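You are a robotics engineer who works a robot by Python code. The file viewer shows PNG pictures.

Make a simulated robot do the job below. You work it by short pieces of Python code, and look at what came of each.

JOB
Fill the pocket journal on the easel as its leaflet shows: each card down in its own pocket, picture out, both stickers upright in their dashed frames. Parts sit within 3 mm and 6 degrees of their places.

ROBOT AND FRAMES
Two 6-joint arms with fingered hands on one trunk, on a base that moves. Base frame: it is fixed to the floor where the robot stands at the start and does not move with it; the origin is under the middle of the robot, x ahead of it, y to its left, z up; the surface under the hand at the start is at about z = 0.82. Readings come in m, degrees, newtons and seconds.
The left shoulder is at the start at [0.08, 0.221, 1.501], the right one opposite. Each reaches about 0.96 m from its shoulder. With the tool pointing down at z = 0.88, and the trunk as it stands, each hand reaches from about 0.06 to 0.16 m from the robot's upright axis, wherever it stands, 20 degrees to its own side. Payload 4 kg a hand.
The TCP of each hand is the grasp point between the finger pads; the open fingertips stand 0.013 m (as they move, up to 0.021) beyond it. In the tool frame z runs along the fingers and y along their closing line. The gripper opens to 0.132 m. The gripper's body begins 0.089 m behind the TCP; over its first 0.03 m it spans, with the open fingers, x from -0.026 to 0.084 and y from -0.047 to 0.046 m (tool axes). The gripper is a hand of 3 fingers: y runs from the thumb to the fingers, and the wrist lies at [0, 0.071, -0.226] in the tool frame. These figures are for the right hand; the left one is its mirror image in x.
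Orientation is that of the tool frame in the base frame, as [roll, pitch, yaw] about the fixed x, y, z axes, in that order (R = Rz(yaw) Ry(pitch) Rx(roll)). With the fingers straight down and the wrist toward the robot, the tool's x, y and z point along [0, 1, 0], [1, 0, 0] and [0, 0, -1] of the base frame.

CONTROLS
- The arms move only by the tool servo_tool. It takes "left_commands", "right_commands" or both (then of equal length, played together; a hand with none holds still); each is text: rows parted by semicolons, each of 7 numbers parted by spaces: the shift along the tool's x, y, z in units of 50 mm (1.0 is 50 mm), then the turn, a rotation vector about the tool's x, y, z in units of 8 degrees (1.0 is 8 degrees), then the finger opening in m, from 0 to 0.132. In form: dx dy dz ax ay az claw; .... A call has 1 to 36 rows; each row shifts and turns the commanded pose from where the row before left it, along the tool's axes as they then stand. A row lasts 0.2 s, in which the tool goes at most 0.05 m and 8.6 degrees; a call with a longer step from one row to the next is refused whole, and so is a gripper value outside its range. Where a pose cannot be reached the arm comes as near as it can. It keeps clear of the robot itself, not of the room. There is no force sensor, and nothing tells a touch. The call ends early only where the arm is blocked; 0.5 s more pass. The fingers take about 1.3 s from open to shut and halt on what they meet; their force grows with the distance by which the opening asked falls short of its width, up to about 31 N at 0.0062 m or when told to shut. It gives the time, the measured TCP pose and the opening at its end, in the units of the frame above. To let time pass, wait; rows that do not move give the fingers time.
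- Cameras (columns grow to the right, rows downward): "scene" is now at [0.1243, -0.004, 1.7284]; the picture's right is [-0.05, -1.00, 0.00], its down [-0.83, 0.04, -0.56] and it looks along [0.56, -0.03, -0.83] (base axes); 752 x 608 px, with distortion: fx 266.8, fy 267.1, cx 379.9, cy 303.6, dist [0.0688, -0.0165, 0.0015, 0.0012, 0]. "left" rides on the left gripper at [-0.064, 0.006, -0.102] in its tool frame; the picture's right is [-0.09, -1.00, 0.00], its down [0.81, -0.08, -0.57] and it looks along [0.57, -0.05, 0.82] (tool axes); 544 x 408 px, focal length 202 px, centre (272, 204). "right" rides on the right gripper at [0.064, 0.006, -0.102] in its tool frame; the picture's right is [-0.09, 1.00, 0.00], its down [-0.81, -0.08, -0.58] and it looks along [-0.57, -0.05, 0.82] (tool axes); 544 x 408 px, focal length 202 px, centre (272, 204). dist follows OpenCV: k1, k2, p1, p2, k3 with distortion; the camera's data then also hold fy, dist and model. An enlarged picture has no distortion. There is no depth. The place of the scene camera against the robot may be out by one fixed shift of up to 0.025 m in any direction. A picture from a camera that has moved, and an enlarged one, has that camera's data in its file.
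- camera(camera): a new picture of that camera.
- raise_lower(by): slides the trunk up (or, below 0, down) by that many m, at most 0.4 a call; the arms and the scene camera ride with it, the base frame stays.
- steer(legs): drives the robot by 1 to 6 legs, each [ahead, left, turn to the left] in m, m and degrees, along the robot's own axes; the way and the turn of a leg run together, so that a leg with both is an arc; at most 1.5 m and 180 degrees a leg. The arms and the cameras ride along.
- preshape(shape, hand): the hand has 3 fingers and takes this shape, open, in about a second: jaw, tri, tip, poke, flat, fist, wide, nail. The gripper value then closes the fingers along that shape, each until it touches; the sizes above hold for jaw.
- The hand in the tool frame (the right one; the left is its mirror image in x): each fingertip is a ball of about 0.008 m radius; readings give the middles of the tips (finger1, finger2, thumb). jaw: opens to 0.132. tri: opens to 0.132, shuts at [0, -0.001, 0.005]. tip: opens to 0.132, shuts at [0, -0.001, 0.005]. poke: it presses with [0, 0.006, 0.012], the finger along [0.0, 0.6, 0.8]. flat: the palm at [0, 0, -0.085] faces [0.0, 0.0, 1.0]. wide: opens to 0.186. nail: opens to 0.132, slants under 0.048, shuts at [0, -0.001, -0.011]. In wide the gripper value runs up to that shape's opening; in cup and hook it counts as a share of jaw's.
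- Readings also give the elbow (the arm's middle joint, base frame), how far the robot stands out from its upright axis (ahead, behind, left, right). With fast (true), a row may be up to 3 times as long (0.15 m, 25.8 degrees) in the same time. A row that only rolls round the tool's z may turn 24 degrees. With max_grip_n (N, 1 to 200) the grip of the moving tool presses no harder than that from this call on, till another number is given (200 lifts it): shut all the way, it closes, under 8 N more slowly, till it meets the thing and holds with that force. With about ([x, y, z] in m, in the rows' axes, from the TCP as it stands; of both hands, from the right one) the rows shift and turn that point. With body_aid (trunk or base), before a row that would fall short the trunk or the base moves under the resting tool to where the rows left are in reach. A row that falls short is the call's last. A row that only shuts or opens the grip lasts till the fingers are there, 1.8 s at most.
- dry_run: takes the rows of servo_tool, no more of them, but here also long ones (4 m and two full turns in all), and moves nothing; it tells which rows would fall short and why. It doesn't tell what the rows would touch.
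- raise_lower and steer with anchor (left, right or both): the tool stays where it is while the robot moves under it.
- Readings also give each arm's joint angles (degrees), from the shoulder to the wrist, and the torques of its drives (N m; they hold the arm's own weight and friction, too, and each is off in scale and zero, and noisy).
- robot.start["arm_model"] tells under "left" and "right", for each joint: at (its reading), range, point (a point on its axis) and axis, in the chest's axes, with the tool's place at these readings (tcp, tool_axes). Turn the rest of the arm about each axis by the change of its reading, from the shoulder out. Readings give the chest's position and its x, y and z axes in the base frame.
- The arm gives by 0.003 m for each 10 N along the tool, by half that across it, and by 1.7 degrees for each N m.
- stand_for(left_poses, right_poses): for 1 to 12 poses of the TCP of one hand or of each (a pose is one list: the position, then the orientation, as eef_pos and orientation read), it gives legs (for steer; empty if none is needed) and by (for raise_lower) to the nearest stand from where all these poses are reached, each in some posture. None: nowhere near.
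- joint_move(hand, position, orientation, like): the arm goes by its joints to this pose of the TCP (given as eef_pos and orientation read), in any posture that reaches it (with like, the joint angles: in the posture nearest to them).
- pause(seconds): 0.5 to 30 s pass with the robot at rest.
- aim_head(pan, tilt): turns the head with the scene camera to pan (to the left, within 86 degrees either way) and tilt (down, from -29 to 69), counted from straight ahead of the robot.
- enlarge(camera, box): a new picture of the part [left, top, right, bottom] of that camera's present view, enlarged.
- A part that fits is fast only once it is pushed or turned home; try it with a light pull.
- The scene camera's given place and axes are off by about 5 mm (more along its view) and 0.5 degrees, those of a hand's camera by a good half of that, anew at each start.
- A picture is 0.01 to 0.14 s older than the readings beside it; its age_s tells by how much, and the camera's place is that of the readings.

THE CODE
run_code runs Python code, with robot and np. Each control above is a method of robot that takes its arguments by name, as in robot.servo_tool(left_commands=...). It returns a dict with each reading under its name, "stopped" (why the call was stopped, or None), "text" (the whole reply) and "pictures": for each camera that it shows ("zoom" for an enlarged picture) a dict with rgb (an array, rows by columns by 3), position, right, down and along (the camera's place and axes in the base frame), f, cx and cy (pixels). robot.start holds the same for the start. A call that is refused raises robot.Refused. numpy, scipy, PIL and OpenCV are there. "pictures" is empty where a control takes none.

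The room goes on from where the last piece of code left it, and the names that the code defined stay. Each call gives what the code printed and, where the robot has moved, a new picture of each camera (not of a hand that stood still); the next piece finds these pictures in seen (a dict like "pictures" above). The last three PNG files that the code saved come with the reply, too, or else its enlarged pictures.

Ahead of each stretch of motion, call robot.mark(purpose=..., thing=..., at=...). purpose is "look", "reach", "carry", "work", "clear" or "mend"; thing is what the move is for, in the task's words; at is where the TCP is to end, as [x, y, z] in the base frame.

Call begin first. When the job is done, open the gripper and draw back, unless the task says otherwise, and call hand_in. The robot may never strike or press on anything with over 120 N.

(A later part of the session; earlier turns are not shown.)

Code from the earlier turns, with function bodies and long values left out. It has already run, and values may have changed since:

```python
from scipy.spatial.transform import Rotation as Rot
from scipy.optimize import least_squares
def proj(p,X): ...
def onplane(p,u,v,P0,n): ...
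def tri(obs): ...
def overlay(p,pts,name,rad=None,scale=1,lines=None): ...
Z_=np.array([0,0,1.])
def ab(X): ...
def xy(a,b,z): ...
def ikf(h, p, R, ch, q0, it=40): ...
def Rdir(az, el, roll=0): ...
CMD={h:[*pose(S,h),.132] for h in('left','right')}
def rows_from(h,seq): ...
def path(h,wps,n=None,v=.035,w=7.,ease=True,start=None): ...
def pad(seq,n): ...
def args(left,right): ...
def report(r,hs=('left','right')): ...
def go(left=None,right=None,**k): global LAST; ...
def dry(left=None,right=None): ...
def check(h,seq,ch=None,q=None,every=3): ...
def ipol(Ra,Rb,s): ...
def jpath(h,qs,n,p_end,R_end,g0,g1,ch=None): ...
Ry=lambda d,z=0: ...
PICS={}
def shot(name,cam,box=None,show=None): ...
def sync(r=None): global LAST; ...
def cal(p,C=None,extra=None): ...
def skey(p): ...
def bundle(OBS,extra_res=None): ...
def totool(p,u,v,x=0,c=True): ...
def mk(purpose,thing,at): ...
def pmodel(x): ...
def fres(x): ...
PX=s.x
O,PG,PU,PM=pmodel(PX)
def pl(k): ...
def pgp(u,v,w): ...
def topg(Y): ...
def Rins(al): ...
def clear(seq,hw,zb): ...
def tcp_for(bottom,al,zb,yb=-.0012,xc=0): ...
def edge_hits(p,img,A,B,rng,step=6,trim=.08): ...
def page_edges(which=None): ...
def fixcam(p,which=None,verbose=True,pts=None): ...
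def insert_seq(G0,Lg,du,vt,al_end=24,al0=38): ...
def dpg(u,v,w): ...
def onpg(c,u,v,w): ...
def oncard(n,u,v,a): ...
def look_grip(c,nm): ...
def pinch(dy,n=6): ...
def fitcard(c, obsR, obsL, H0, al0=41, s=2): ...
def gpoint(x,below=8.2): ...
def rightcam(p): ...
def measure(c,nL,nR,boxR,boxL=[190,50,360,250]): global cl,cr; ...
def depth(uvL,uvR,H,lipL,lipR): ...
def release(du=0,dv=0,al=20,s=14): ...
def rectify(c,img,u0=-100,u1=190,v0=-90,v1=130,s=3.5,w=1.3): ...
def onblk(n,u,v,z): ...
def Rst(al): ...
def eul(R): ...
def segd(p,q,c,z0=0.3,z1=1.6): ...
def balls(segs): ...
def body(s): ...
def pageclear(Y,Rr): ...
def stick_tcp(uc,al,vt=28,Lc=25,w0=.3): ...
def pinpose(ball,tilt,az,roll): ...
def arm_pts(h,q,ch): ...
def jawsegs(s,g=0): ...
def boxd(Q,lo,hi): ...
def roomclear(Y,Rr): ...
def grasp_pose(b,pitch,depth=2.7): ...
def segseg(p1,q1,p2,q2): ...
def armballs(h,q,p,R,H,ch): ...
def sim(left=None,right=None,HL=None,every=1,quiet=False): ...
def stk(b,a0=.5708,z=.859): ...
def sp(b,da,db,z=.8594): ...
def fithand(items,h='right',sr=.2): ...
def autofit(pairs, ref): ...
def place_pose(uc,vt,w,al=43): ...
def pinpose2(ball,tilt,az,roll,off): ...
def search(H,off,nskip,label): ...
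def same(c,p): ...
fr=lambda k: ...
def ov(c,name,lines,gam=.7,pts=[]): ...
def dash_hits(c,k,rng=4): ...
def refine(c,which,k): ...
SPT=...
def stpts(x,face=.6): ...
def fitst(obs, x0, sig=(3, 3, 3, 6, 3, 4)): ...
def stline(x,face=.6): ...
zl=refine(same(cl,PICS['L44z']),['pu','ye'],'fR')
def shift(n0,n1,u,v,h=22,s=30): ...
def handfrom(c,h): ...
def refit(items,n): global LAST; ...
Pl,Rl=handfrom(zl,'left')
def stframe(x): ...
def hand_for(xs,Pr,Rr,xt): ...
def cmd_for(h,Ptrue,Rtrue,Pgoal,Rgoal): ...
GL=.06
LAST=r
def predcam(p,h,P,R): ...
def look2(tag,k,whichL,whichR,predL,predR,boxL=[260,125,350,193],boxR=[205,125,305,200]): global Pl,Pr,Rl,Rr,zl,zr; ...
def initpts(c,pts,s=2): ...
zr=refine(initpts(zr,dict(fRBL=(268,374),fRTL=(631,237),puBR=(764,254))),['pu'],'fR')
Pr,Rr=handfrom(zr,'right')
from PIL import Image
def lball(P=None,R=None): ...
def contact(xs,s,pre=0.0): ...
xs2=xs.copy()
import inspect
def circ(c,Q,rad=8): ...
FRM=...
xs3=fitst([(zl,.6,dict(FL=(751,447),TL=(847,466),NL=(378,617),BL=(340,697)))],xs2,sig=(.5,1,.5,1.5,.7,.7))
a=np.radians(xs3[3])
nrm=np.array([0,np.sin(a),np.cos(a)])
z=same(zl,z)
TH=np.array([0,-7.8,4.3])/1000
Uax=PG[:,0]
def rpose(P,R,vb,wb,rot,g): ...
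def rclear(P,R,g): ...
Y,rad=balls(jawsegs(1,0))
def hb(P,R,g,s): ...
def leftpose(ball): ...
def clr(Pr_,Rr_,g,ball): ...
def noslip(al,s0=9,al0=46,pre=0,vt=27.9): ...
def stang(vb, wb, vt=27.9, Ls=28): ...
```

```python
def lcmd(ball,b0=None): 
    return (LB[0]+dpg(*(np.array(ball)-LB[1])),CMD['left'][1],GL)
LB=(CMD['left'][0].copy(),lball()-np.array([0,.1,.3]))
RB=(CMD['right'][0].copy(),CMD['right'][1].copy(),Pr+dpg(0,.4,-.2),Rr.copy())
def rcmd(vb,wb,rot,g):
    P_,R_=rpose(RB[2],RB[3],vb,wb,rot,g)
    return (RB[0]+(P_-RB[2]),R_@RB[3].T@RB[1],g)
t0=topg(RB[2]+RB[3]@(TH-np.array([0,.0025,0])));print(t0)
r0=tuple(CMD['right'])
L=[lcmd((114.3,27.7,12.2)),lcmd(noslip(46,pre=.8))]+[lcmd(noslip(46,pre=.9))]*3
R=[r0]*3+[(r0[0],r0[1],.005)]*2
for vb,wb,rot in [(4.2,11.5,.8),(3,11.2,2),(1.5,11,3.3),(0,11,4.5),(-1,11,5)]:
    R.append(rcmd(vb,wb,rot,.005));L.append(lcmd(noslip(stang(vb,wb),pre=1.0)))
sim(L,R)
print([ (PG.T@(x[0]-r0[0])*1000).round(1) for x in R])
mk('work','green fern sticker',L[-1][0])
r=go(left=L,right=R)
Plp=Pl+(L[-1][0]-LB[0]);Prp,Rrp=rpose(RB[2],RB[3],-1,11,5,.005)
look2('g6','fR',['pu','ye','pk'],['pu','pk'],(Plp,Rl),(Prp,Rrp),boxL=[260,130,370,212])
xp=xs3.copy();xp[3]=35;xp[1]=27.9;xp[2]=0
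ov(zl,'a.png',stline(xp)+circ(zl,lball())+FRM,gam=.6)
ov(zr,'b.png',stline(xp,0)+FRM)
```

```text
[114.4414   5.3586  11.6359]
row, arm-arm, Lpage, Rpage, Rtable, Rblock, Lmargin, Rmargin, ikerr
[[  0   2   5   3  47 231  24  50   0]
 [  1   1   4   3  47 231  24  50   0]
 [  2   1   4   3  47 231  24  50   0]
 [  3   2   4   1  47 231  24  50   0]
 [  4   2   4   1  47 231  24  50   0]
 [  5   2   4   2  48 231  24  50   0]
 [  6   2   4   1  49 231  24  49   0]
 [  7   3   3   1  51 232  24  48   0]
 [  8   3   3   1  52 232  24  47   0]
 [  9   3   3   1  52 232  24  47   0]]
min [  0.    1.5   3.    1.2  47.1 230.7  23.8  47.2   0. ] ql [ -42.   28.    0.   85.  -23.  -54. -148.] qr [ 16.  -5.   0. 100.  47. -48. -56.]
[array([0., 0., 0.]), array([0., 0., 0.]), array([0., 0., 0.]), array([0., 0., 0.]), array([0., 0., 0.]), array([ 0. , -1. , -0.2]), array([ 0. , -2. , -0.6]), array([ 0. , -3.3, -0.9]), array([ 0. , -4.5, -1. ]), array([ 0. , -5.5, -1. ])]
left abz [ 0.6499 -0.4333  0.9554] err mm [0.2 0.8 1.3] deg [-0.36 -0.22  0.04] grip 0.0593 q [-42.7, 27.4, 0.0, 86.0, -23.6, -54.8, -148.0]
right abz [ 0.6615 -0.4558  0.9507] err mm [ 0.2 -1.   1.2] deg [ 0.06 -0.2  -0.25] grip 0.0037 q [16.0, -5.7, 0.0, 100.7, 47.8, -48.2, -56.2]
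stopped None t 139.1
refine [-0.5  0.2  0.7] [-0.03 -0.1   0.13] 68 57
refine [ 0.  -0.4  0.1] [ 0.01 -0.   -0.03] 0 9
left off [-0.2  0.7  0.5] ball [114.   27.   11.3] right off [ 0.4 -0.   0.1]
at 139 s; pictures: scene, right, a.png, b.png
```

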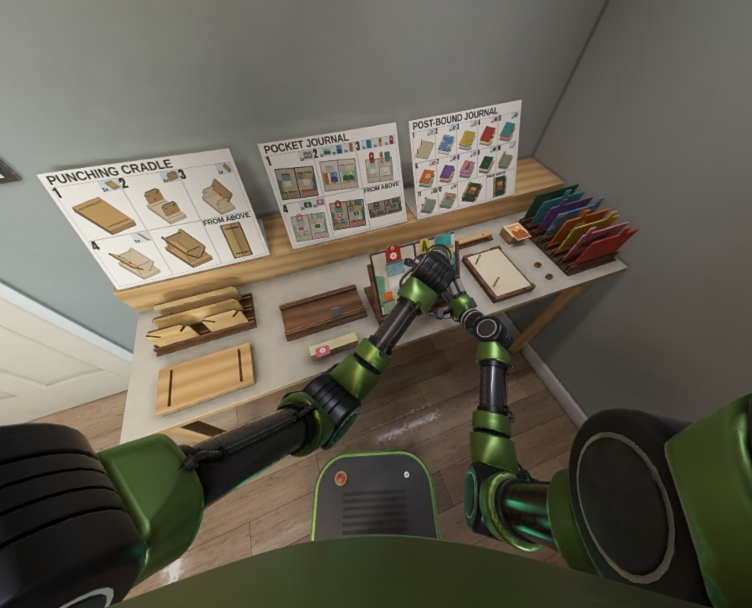

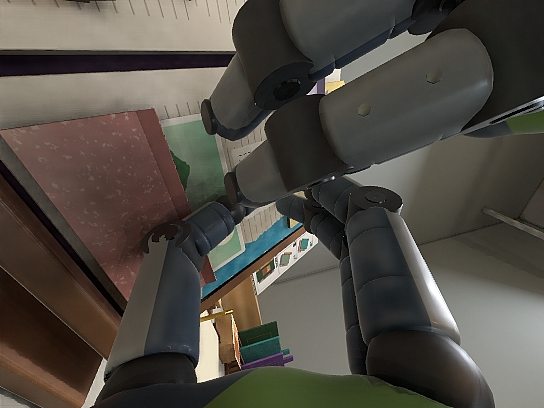

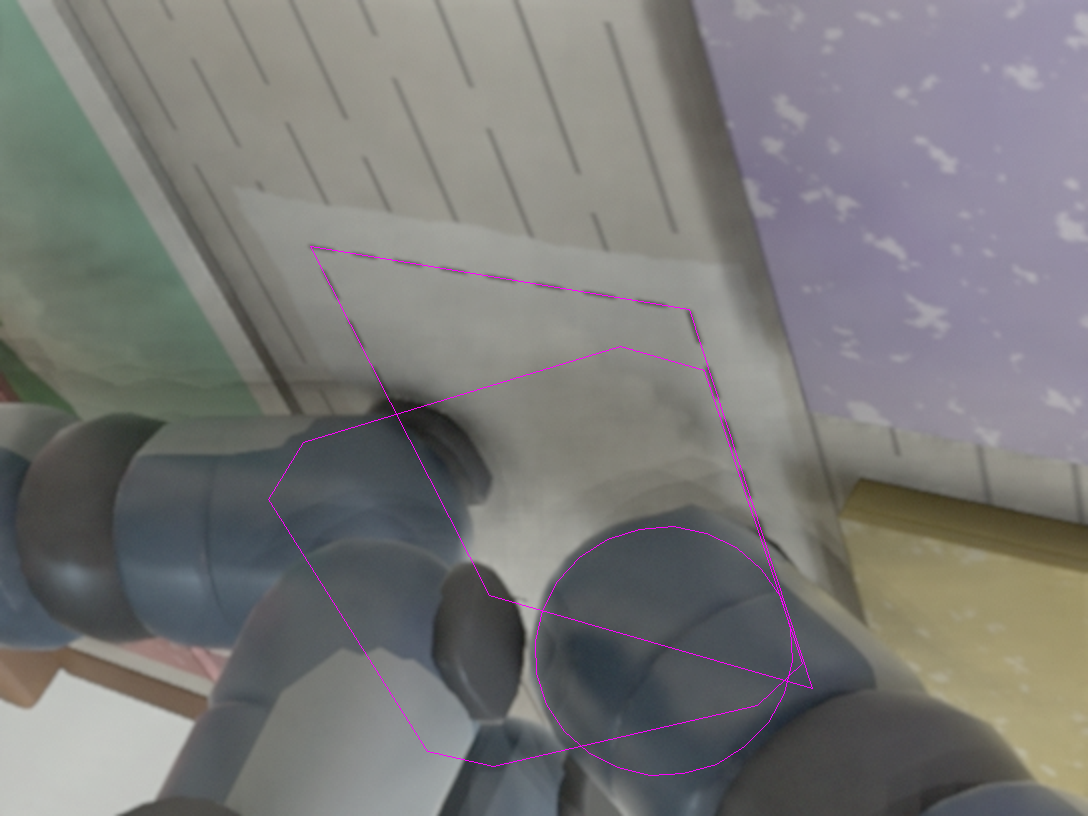

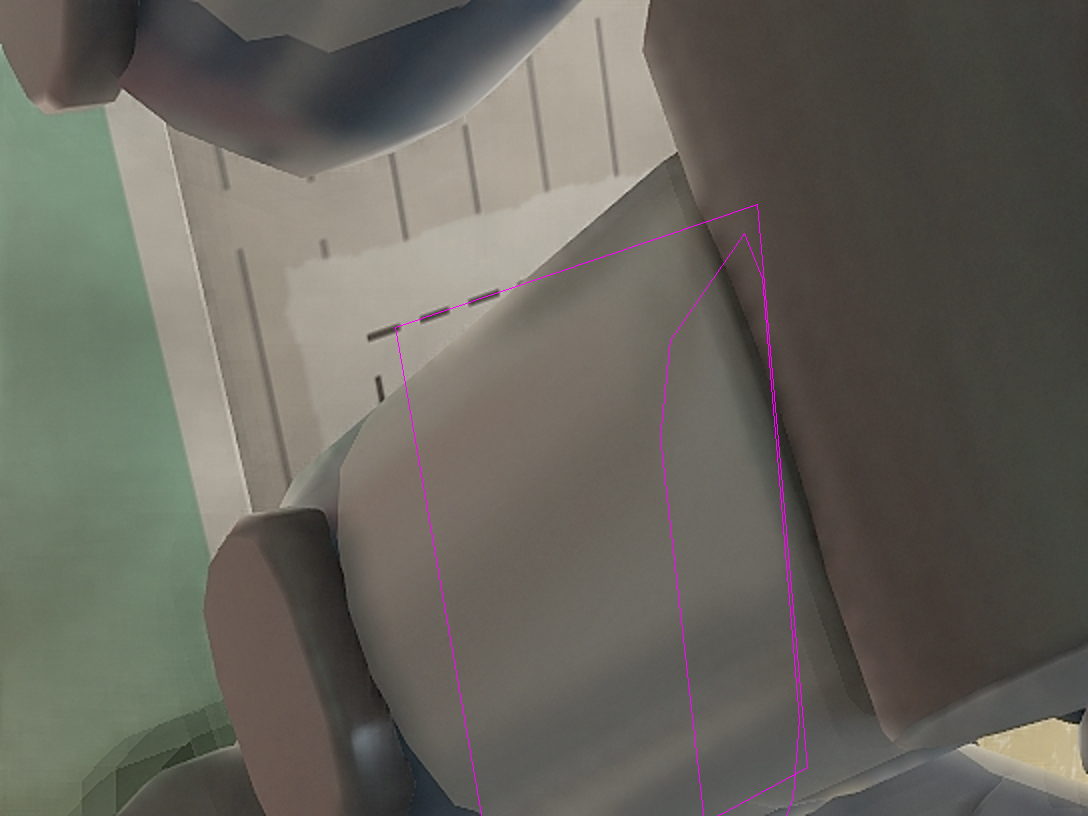

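```python
for c in ['left','right']:
    p=shot(c+'_lost',c);im=p['rgb']
    im=(255*(im/255.)**.7).astype(np.uint8)
    Image.fromarray(im).resize((im.shape[1]*2,im.shape[0]*2),Image.LANCZOS).save(f'{c}_now.png')
p=shot('S_lost','scene',[360,220,540,366],'scene_z.png')
```

```text
at 139 s; pictures: left_now.png, right_now.png, scene_z.png
```

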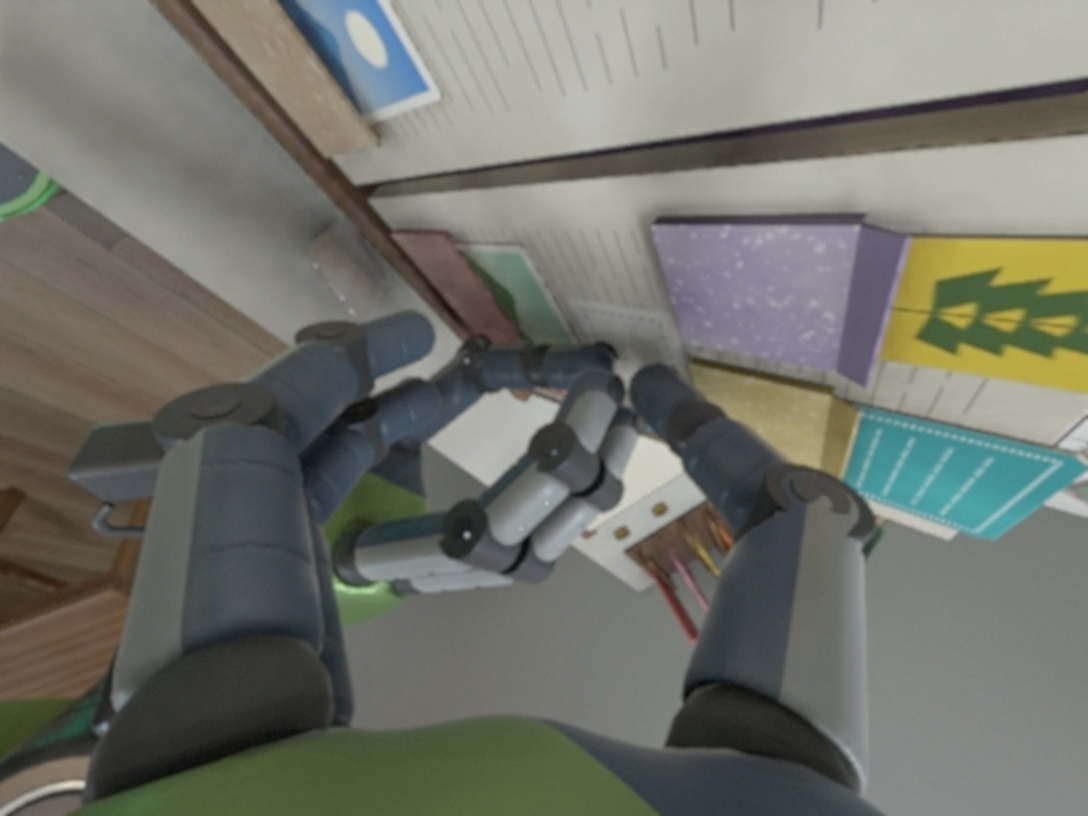

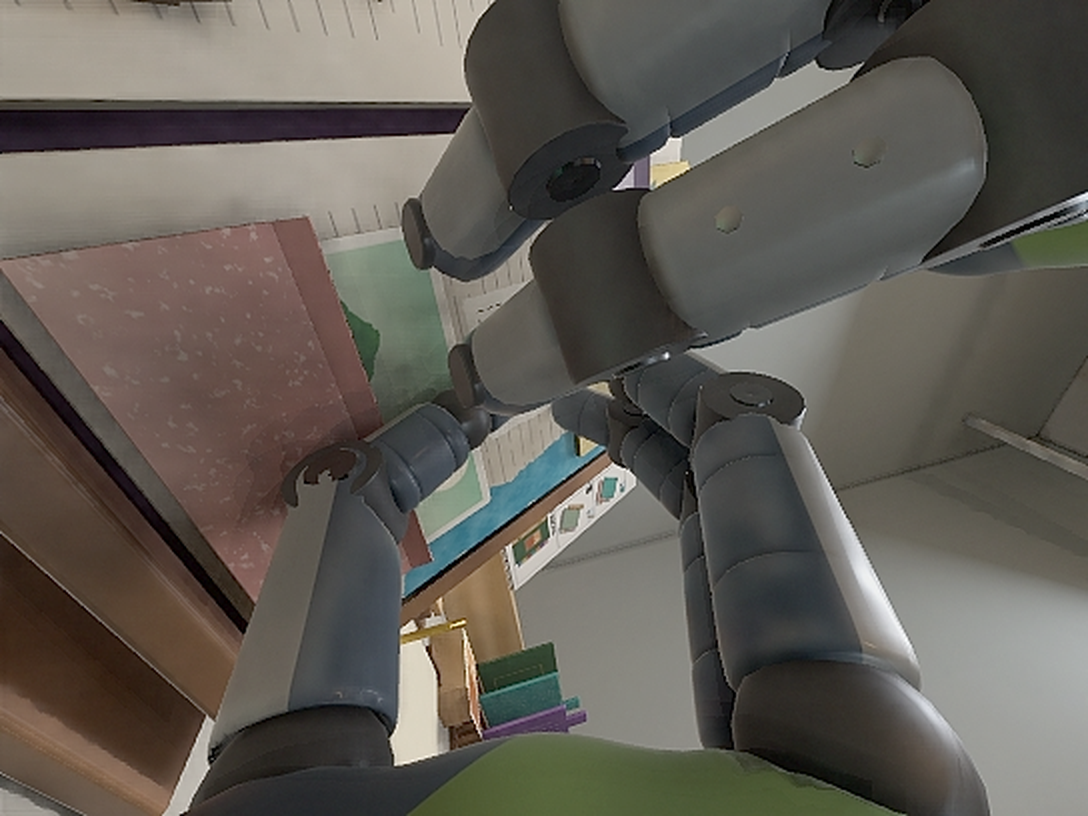

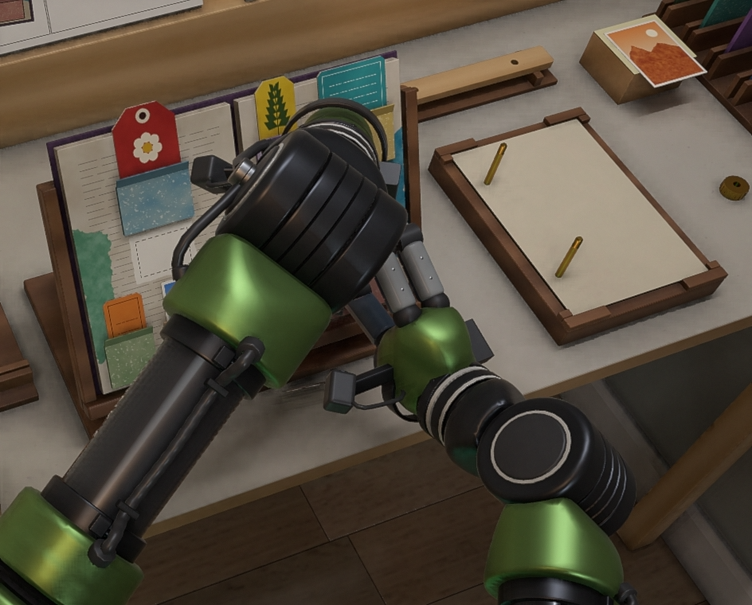

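```python
p=shot('L_fall','left',[130,100,220,168]);zf=same(zl,p)
im=(255*(p['rgb']/255.)**.8).astype(np.uint8);Image.fromarray(im).resize((1088,816),Image.LANCZOS).save('a.png')
p=shot('S_fall','scene',[410,295,470,343]);im=(255*(p['rgb']/255.)**.6).astype(np.uint8);Image.fromarray(im).save('b.png')
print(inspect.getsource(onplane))
print(ab(onplane(zf,272,204,.8205)) if True else '')
```

```text
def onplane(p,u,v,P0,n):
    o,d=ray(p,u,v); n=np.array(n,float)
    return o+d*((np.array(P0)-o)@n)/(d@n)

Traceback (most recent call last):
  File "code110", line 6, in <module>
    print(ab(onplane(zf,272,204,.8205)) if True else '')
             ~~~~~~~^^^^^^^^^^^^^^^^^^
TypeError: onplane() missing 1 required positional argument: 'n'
at 139 s; pictures: a.png, b.png
```

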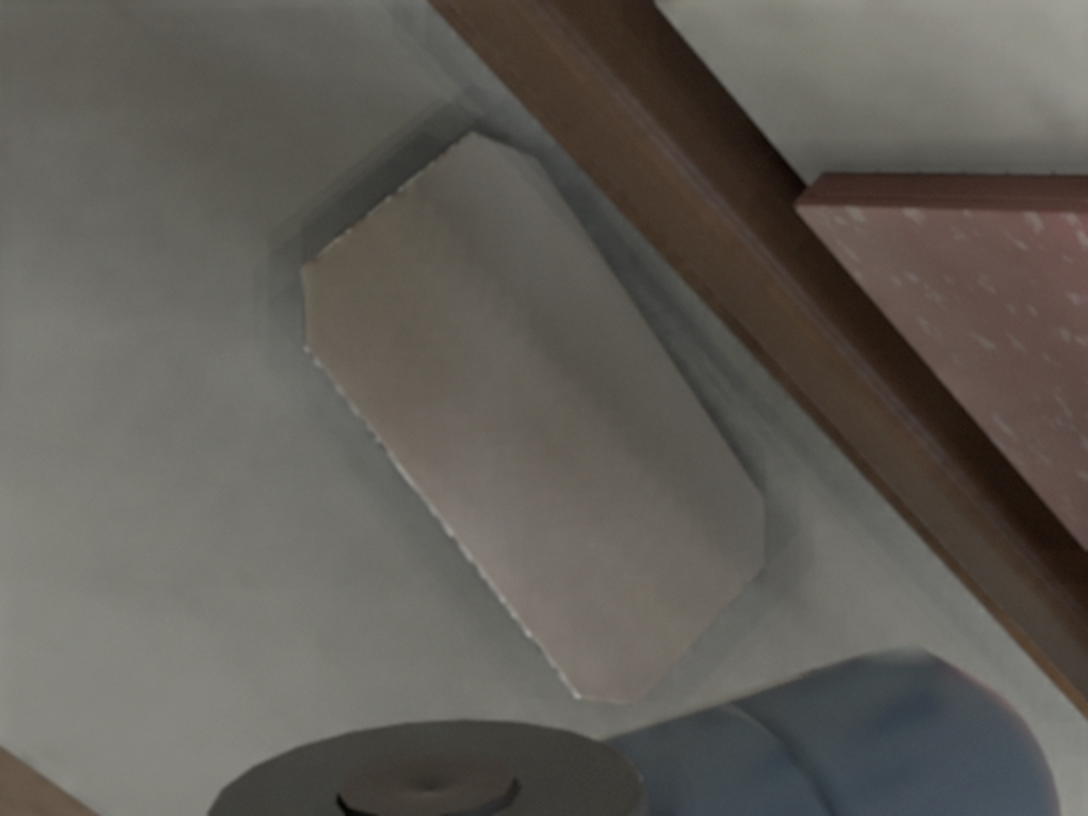

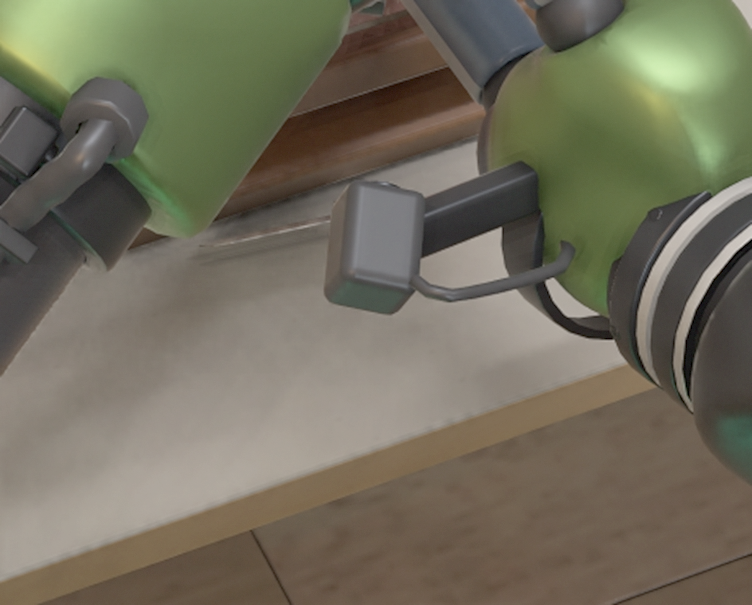

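```python
print(SPT)
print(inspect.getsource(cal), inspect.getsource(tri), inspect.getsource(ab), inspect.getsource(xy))
obs=np.array([(472,133),(535,161),(764,497),(764,565),(638,702),(580,697),(306,348),(304,268)],float)
obs1=(obs+.5)/2-.5
# octagon in own frame, going round; long edges: 1-2, 5-6
oc=np.array([(-20,10),(-16,14),(16,14),(20,10),(20,-10),(16,-14),(-16,-14),(-20,-10)],float)/1000
def octo(x): return x[:3]+np.c_[oc,np.zeros(8)]@Rot.from_rotvec(x[3:]).as_matrix().T
best=[]
for k in range(40):
    x0=np.r_[onplane(zf,272,204,[0,0,.83],[0,0,1]),Rot.random(random_state=k).as_rotvec()]
    s=least_squares(lambda x:(proj(zf,octo(x))-obs1).ravel(),x0)
    best.append((round(s.cost,2),s.x))
best.sort(key=lambda t:t[0]);seen_=[]
for c,x in best:
    if c in seen_: continue
    seen_.append(c);print(c);print(np.array([ab(X) for X in octo(x)]).round(4)*1000)
    if len(seen_)>1:break
```

```text
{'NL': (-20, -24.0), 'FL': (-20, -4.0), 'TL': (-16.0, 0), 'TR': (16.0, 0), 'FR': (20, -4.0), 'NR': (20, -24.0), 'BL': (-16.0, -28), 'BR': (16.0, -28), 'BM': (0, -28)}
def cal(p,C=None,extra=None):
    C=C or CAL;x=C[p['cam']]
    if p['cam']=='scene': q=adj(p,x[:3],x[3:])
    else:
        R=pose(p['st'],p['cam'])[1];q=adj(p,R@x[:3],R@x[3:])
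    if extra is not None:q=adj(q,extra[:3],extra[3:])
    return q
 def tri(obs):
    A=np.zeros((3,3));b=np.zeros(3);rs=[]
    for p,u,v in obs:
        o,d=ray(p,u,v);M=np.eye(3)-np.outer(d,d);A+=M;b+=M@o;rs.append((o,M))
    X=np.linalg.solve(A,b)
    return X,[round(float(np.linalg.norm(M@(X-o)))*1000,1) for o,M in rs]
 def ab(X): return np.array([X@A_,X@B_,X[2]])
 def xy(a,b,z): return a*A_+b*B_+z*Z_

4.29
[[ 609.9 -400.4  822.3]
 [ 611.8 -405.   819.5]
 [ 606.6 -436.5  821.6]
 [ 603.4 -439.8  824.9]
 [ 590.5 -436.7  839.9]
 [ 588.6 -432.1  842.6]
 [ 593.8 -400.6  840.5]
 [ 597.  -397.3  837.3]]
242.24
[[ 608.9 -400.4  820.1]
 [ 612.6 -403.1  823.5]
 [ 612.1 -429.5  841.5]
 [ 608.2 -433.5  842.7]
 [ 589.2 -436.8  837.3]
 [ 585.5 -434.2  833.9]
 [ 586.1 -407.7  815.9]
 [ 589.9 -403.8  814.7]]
at 139 s; pictures: none, as the robot has not moved
```

```python
xf=best[0][1];Of=octo(xf)
p=shot('S_fall2','scene',[418,303,448,327]);c=cal(p)
q=dict(c);q['rgb']=(255*np.clip((p['rgb']/255.)**.8*1.5,0,1)).astype(np.uint8)
Image.fromarray(q['rgb']).save('b.png')
overlay(q,[],'c.png',.008,1,[list(Of)+[Of[0]]])
p=shot('L_fall2','left',[105,70,245,175]);z2=same(zl,p)
im=(255*(p['rgb']/255.)**.7).astype(np.uint8);Image.fromarray(im).resize((1088,816),Image.LANCZOS).save('a.png')
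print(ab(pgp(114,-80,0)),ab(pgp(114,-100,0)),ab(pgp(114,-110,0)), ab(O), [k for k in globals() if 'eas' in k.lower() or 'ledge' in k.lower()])
```

```text
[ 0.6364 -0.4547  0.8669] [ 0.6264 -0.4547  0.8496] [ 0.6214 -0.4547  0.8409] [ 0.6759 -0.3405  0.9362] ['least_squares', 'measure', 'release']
at 139 s; pictures: b.png, c.png, a.png
```

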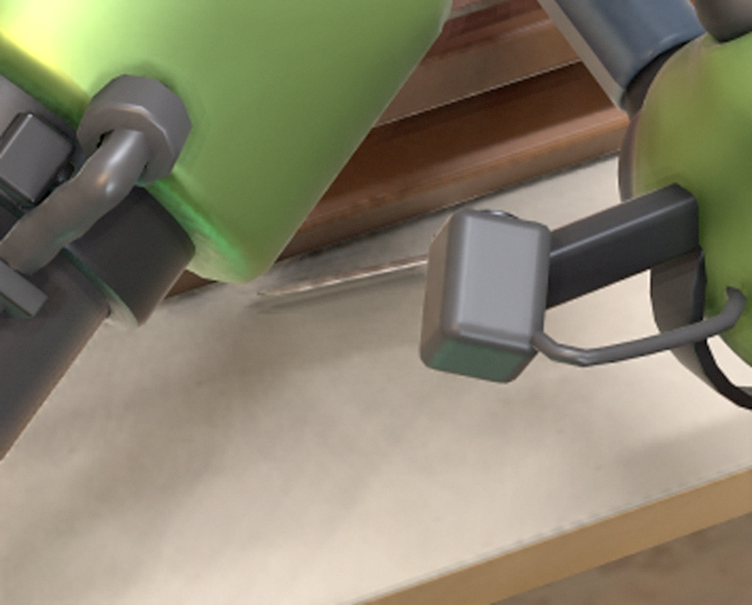

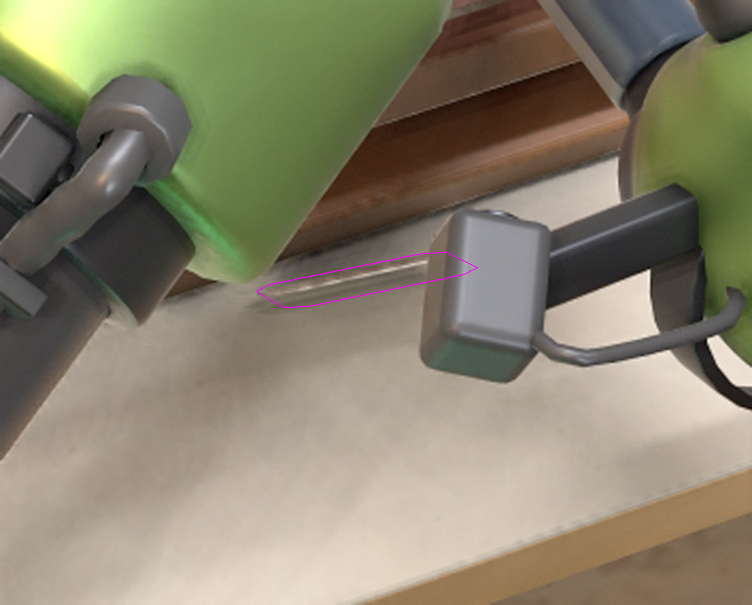

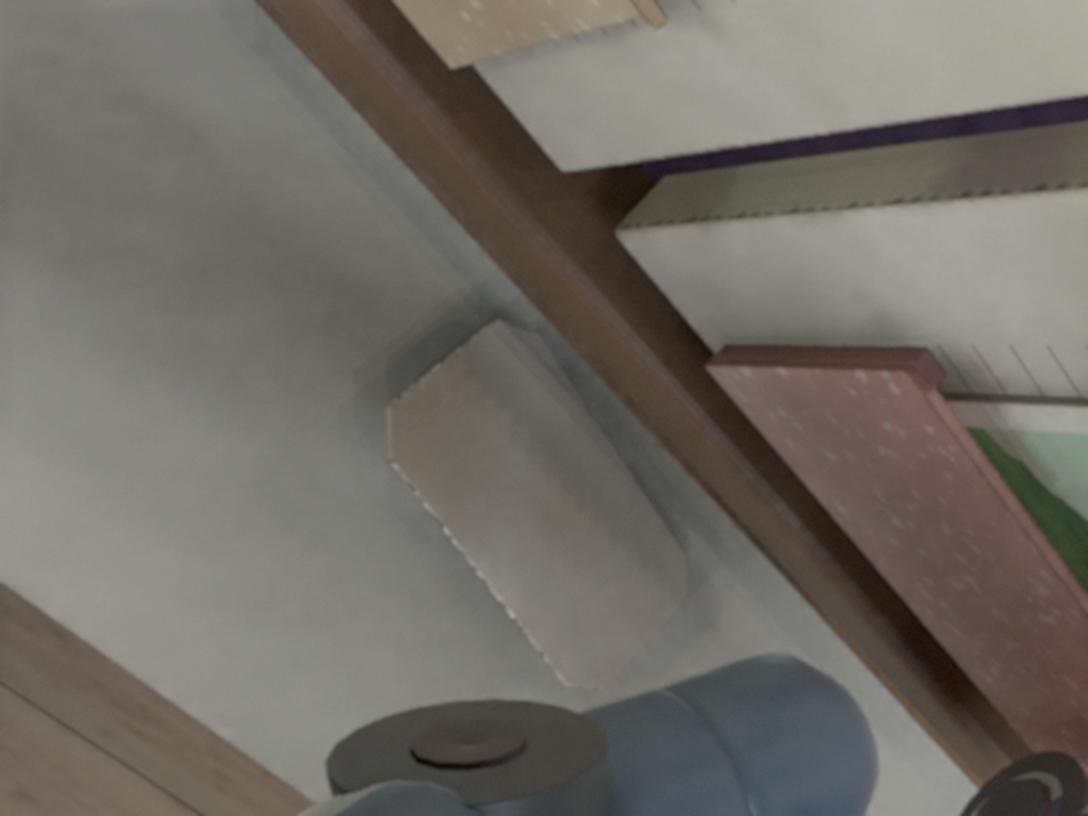

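```python
r_=robot.camera(camera='scene');print(r_['text'][:1500]);print(LAST['text'][:2500])
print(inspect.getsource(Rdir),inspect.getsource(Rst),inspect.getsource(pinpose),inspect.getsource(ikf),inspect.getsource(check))
for h in('left','right'): print([j['range'] for j in robot.start['arm_model'][h]['joints']] if 'joints' in robot.start['arm_model'][h] else robot.start['arm_model'][h].keys())
print(PX,PU)
```

```text
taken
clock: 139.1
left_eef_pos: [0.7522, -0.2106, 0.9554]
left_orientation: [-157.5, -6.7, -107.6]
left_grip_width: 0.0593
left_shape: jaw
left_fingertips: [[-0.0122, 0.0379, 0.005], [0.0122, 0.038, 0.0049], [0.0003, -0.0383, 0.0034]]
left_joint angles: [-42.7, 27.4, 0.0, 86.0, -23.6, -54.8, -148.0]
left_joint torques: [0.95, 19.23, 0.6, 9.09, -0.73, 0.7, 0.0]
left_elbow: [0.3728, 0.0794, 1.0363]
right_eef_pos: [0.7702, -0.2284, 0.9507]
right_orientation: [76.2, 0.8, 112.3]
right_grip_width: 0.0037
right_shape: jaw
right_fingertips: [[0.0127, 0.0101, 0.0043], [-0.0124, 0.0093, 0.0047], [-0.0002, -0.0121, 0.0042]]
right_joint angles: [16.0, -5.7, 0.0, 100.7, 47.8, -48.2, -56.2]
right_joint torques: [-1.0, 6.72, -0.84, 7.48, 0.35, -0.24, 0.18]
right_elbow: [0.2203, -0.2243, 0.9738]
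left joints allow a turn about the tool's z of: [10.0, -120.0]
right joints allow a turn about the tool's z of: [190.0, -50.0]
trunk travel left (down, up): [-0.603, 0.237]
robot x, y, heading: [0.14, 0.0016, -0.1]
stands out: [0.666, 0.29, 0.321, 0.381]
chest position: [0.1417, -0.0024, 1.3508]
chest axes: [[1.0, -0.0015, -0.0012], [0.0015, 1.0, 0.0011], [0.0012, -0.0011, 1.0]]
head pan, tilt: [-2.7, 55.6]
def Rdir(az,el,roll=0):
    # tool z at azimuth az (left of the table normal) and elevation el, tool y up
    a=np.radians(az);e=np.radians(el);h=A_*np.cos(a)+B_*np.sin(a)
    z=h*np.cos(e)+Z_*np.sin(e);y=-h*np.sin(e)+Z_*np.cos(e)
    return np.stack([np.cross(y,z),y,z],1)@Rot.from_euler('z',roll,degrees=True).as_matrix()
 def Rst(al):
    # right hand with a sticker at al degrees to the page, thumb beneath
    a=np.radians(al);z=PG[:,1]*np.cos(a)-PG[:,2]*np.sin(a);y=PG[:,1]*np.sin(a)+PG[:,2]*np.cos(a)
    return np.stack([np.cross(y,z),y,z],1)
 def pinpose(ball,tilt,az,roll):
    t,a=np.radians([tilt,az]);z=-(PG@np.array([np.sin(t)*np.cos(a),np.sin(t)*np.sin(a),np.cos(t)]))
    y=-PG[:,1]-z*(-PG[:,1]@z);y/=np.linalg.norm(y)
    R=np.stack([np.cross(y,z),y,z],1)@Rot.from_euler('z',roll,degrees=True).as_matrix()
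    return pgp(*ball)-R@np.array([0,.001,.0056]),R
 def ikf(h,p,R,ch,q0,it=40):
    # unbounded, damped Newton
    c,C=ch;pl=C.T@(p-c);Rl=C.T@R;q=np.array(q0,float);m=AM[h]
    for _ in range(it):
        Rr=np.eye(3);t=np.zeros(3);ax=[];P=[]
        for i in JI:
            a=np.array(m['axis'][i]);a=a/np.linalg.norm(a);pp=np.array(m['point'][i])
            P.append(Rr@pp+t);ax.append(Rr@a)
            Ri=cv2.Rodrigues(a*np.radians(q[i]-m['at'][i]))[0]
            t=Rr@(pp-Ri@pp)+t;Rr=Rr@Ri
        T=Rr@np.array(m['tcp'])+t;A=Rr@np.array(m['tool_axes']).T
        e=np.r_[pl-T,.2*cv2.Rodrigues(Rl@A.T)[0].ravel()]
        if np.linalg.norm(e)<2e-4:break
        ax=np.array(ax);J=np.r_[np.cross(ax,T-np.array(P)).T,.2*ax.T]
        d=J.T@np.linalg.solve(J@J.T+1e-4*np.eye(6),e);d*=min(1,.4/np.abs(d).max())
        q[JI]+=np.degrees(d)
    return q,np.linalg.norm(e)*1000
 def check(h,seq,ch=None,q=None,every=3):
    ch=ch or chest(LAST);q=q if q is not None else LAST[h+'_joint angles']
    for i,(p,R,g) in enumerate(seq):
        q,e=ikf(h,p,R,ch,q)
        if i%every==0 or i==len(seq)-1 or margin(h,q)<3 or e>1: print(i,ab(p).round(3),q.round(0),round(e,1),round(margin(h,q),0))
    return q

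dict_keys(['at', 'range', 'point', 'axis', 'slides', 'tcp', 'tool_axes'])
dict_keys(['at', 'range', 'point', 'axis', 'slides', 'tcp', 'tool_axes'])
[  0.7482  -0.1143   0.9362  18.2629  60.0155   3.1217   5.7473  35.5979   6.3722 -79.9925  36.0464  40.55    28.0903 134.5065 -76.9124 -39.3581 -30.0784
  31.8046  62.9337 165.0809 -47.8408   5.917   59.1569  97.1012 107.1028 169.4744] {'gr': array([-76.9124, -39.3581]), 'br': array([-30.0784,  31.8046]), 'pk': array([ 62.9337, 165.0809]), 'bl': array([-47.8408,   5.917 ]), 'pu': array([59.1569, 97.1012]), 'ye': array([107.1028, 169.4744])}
at 139 s; pictures: none, as the robot has not moved
```

```python
pL=CMD['left'][0]+dpg(-8,12,22);pR=CMD['right'][0]-xy(.045,0,0.0)+Z_*.004
L=path('left',[(pL,CMD['left'][1],GL)],n=5)
R=path('right',[(pR,Rdir(0,0),.010)],n=5)
sim(L,R);print(robot.dry_run(**args(L,R))['text'][:100])
mk('mend','green fern sticker',pR)
r=go(left=L,right=R)
p=shot('S_fall3','scene',[410,295,470,343],'b.png')
p=shot('L_fall3','left',[105,70,245,175]);im=(255*(p['rgb']/255.)**.7).astype(np.uint8);Image.fromarray(im).resize((1088,816),Image.LANCZOS).save('a.png')
```

```text
row, arm-arm, Lpage, Rpage, Rtable, Rblock, Lmargin, Rmargin, ikerr
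[[  0   6   5   5  55 233  24  46   0]
 [  1  13   8  15  65 234  23  42   0]
 [  2  18  15  28  74 237  23  37   0]
 [  3  15  20  36  81 240  23  33   0]
 [  4  14  22  39  82 242  23  32   0]]
min [  0.    6.1   4.8   4.6  55.2 232.5  22.7  32.    0. ] ql [ -43.   27.    0.   90.  -23.  -59. -149.] qr [ 16. -11.   0. 115.  29. -63. -38.]
every row is in reach
left fingertips at the last pose, as now bent (base frame): [[0.708, -0.188, 0
left abz [ 0.6373 -0.426   0.9753] err mm [ 0.8  0.3 -0.2] deg [-0.3  -0.03 -0.09] grip 0.0602 q [-43.5, 26.5, 0.0, 91.1, -23.3, -59.1, -149.2]
right abz [ 0.6183 -0.4549  0.9526] err mm [ 1.6  0.4 -0.9] deg [ 0.   -0.    0.15] grip 0.0107 q [17.1, -10.9, 0.0, 115.5, 29.7, -63.7, -38.8]
stopped None t 140.6
at 141 s; pictures: scene, right, left, b.png, a.png
```

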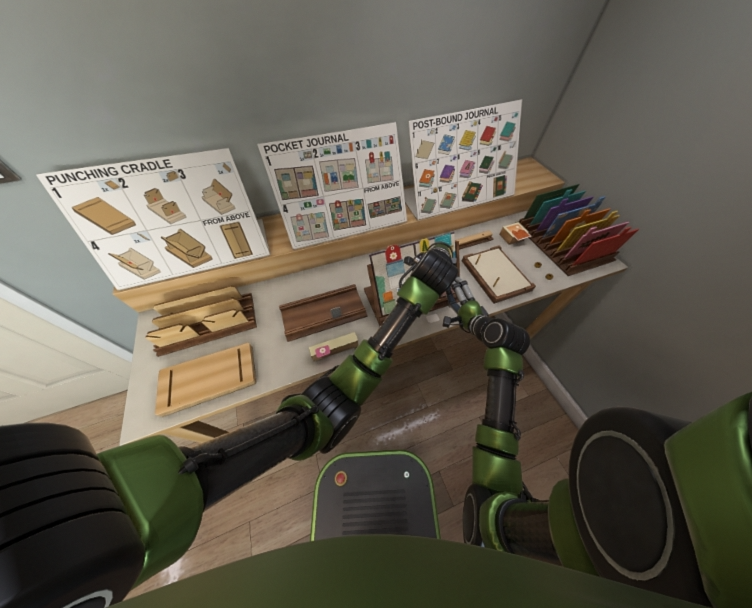

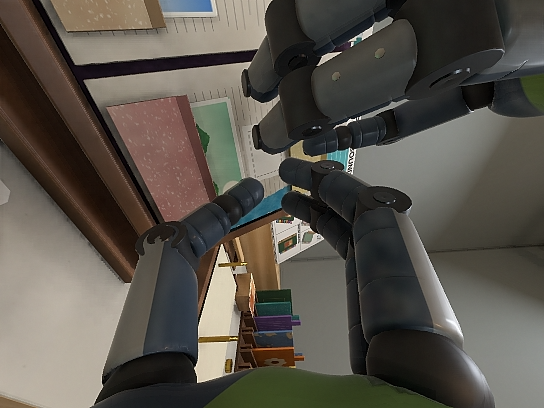

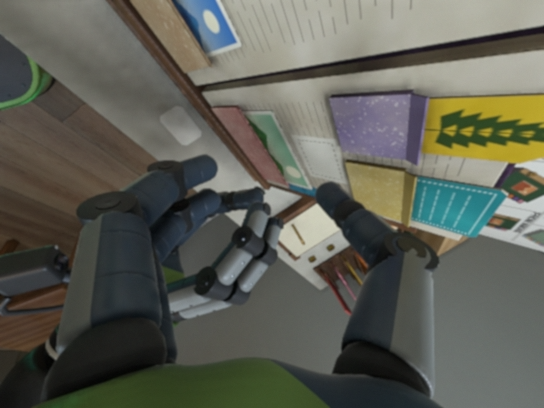

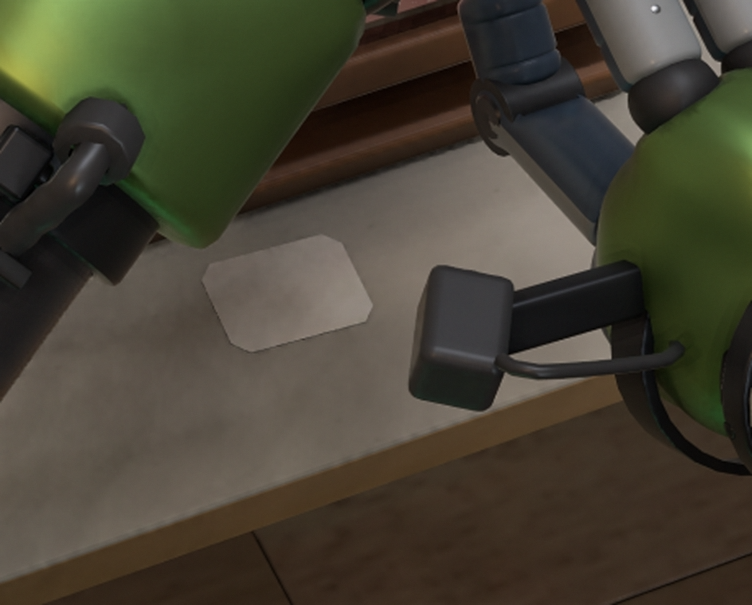

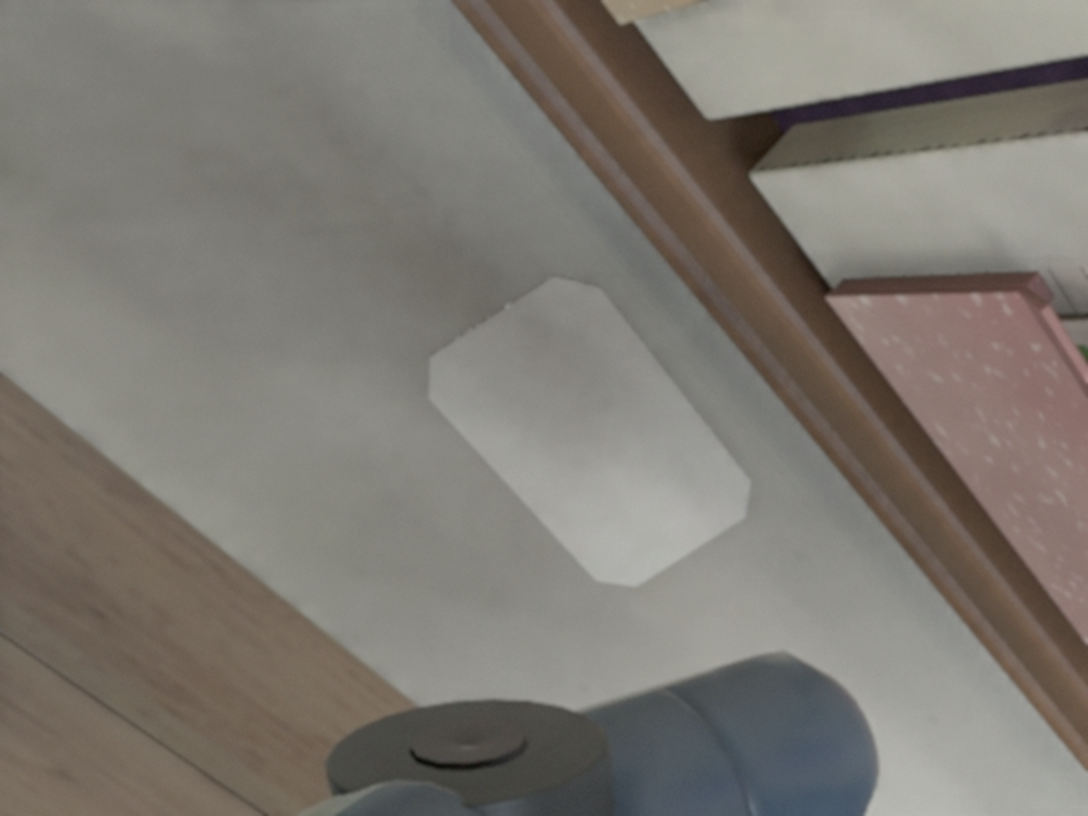

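```python
Plp=Pl+(CMD['left'][0]-L0cmd) if 'L0cmd' in globals() else None
pL_=PICS['L_fall3']
full=shot('L7','left')
cL=fixcam(full,['pu','ye','pk','br'])
zf=same(cL,pL_)
obs=np.array([(553,278),(601,287),(750,480),(746,516),(636,586),(598,581),(430,397),(429,358)],float)
X=np.array([ab(onplane(zf,*((o+.5)/2-.5),[0,0,.8206],[0,0,1])) for o in obs])*1000;print(X.round(1),X.mean(0))
for o in [(0,372),(410,695)]: print('edge',ab(onplane(zf,*((np.array(o)+.5)/2-.5),[0,0,.82],[0,0,1]))*1000)
cs=cal(PICS['S_fall3'])
obs2=[(202,279),(210,264),(323,235),(341,243),(373,304),(368,320),(251,352),(230,342)]
X2=np.array([ab(onplane(cs,*o,[0,0,.8206],[0,0,1])) for o in obs2])*1000;print(X2.round(1),X2.mean(0))
for o in [(0,581),(410,426),(600,373)]: print('edge',ab(onplane(cs,*o,[0,0,.82],[0,0,1]))*1000)
for o in [(240,213),(470,140)]: print('easel foot',ab(onplane(cs,*o,[0,0,.82],[0,0,1]))*1000)
def up(p,name,g=.55):
    im=(255*(p['rgb']/255.)**g).astype(np.uint8);Image.fromarray(im).resize((1088,816),Image.LANCZOS).save(name)
up(shot('Rn','right',[225,55,385,175]),'a.png')
up(shot('Rn2','right',[215,140,335,230]),'b.png')
up(shot('Ln','left',[190,145,370,280]),'c.png')
```

```text
cam fix [-1.6 -1.1  0.6] [0.14 0.02 0.46] n 204 med px 0.5382338369385449
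[[ 601.9 -397.6  820.6]
 [ 606.1 -401.8  820.6]
 [ 604.1 -433.4  820.6]
 [ 600.  -437.3  820.6]
 [ 580.  -436.   820.6]
 [ 576.3 -432.1  820.6]
 [ 578.4 -399.9  820.6]
 [ 582.1 -396.3  820.6]] [ 591.1028 -416.7938  820.6   ]
edge [ 541.695  -370.2732  820.    ]
edge [ 542.6742 -429.516   820.    ]
[[ 600.9 -396.9  820.6]
 [ 604.3 -400.9  820.6]
 [ 602.  -433.   820.6]
 [ 598.1 -436.3  820.6]
 [ 578.5 -435.4  820.6]
 [ 574.6 -431.9  820.6]
 [ 576.6 -399.   820.6]
 [ 581.2 -395.2  820.6]] [ 589.5145 -416.0667  820.6   ]
edge [ 539.9503 -311.323   820.    ]
edge [ 543.1929 -427.3828  820.    ]
edge [ 539.8566 -480.8007  820.    ]
easel foot [ 616.1276 -415.7802  820.    ]
easel foot [ 615.4496 -484.5607  820.    ]
at 141 s; pictures: a.png, b.png, c.png
```

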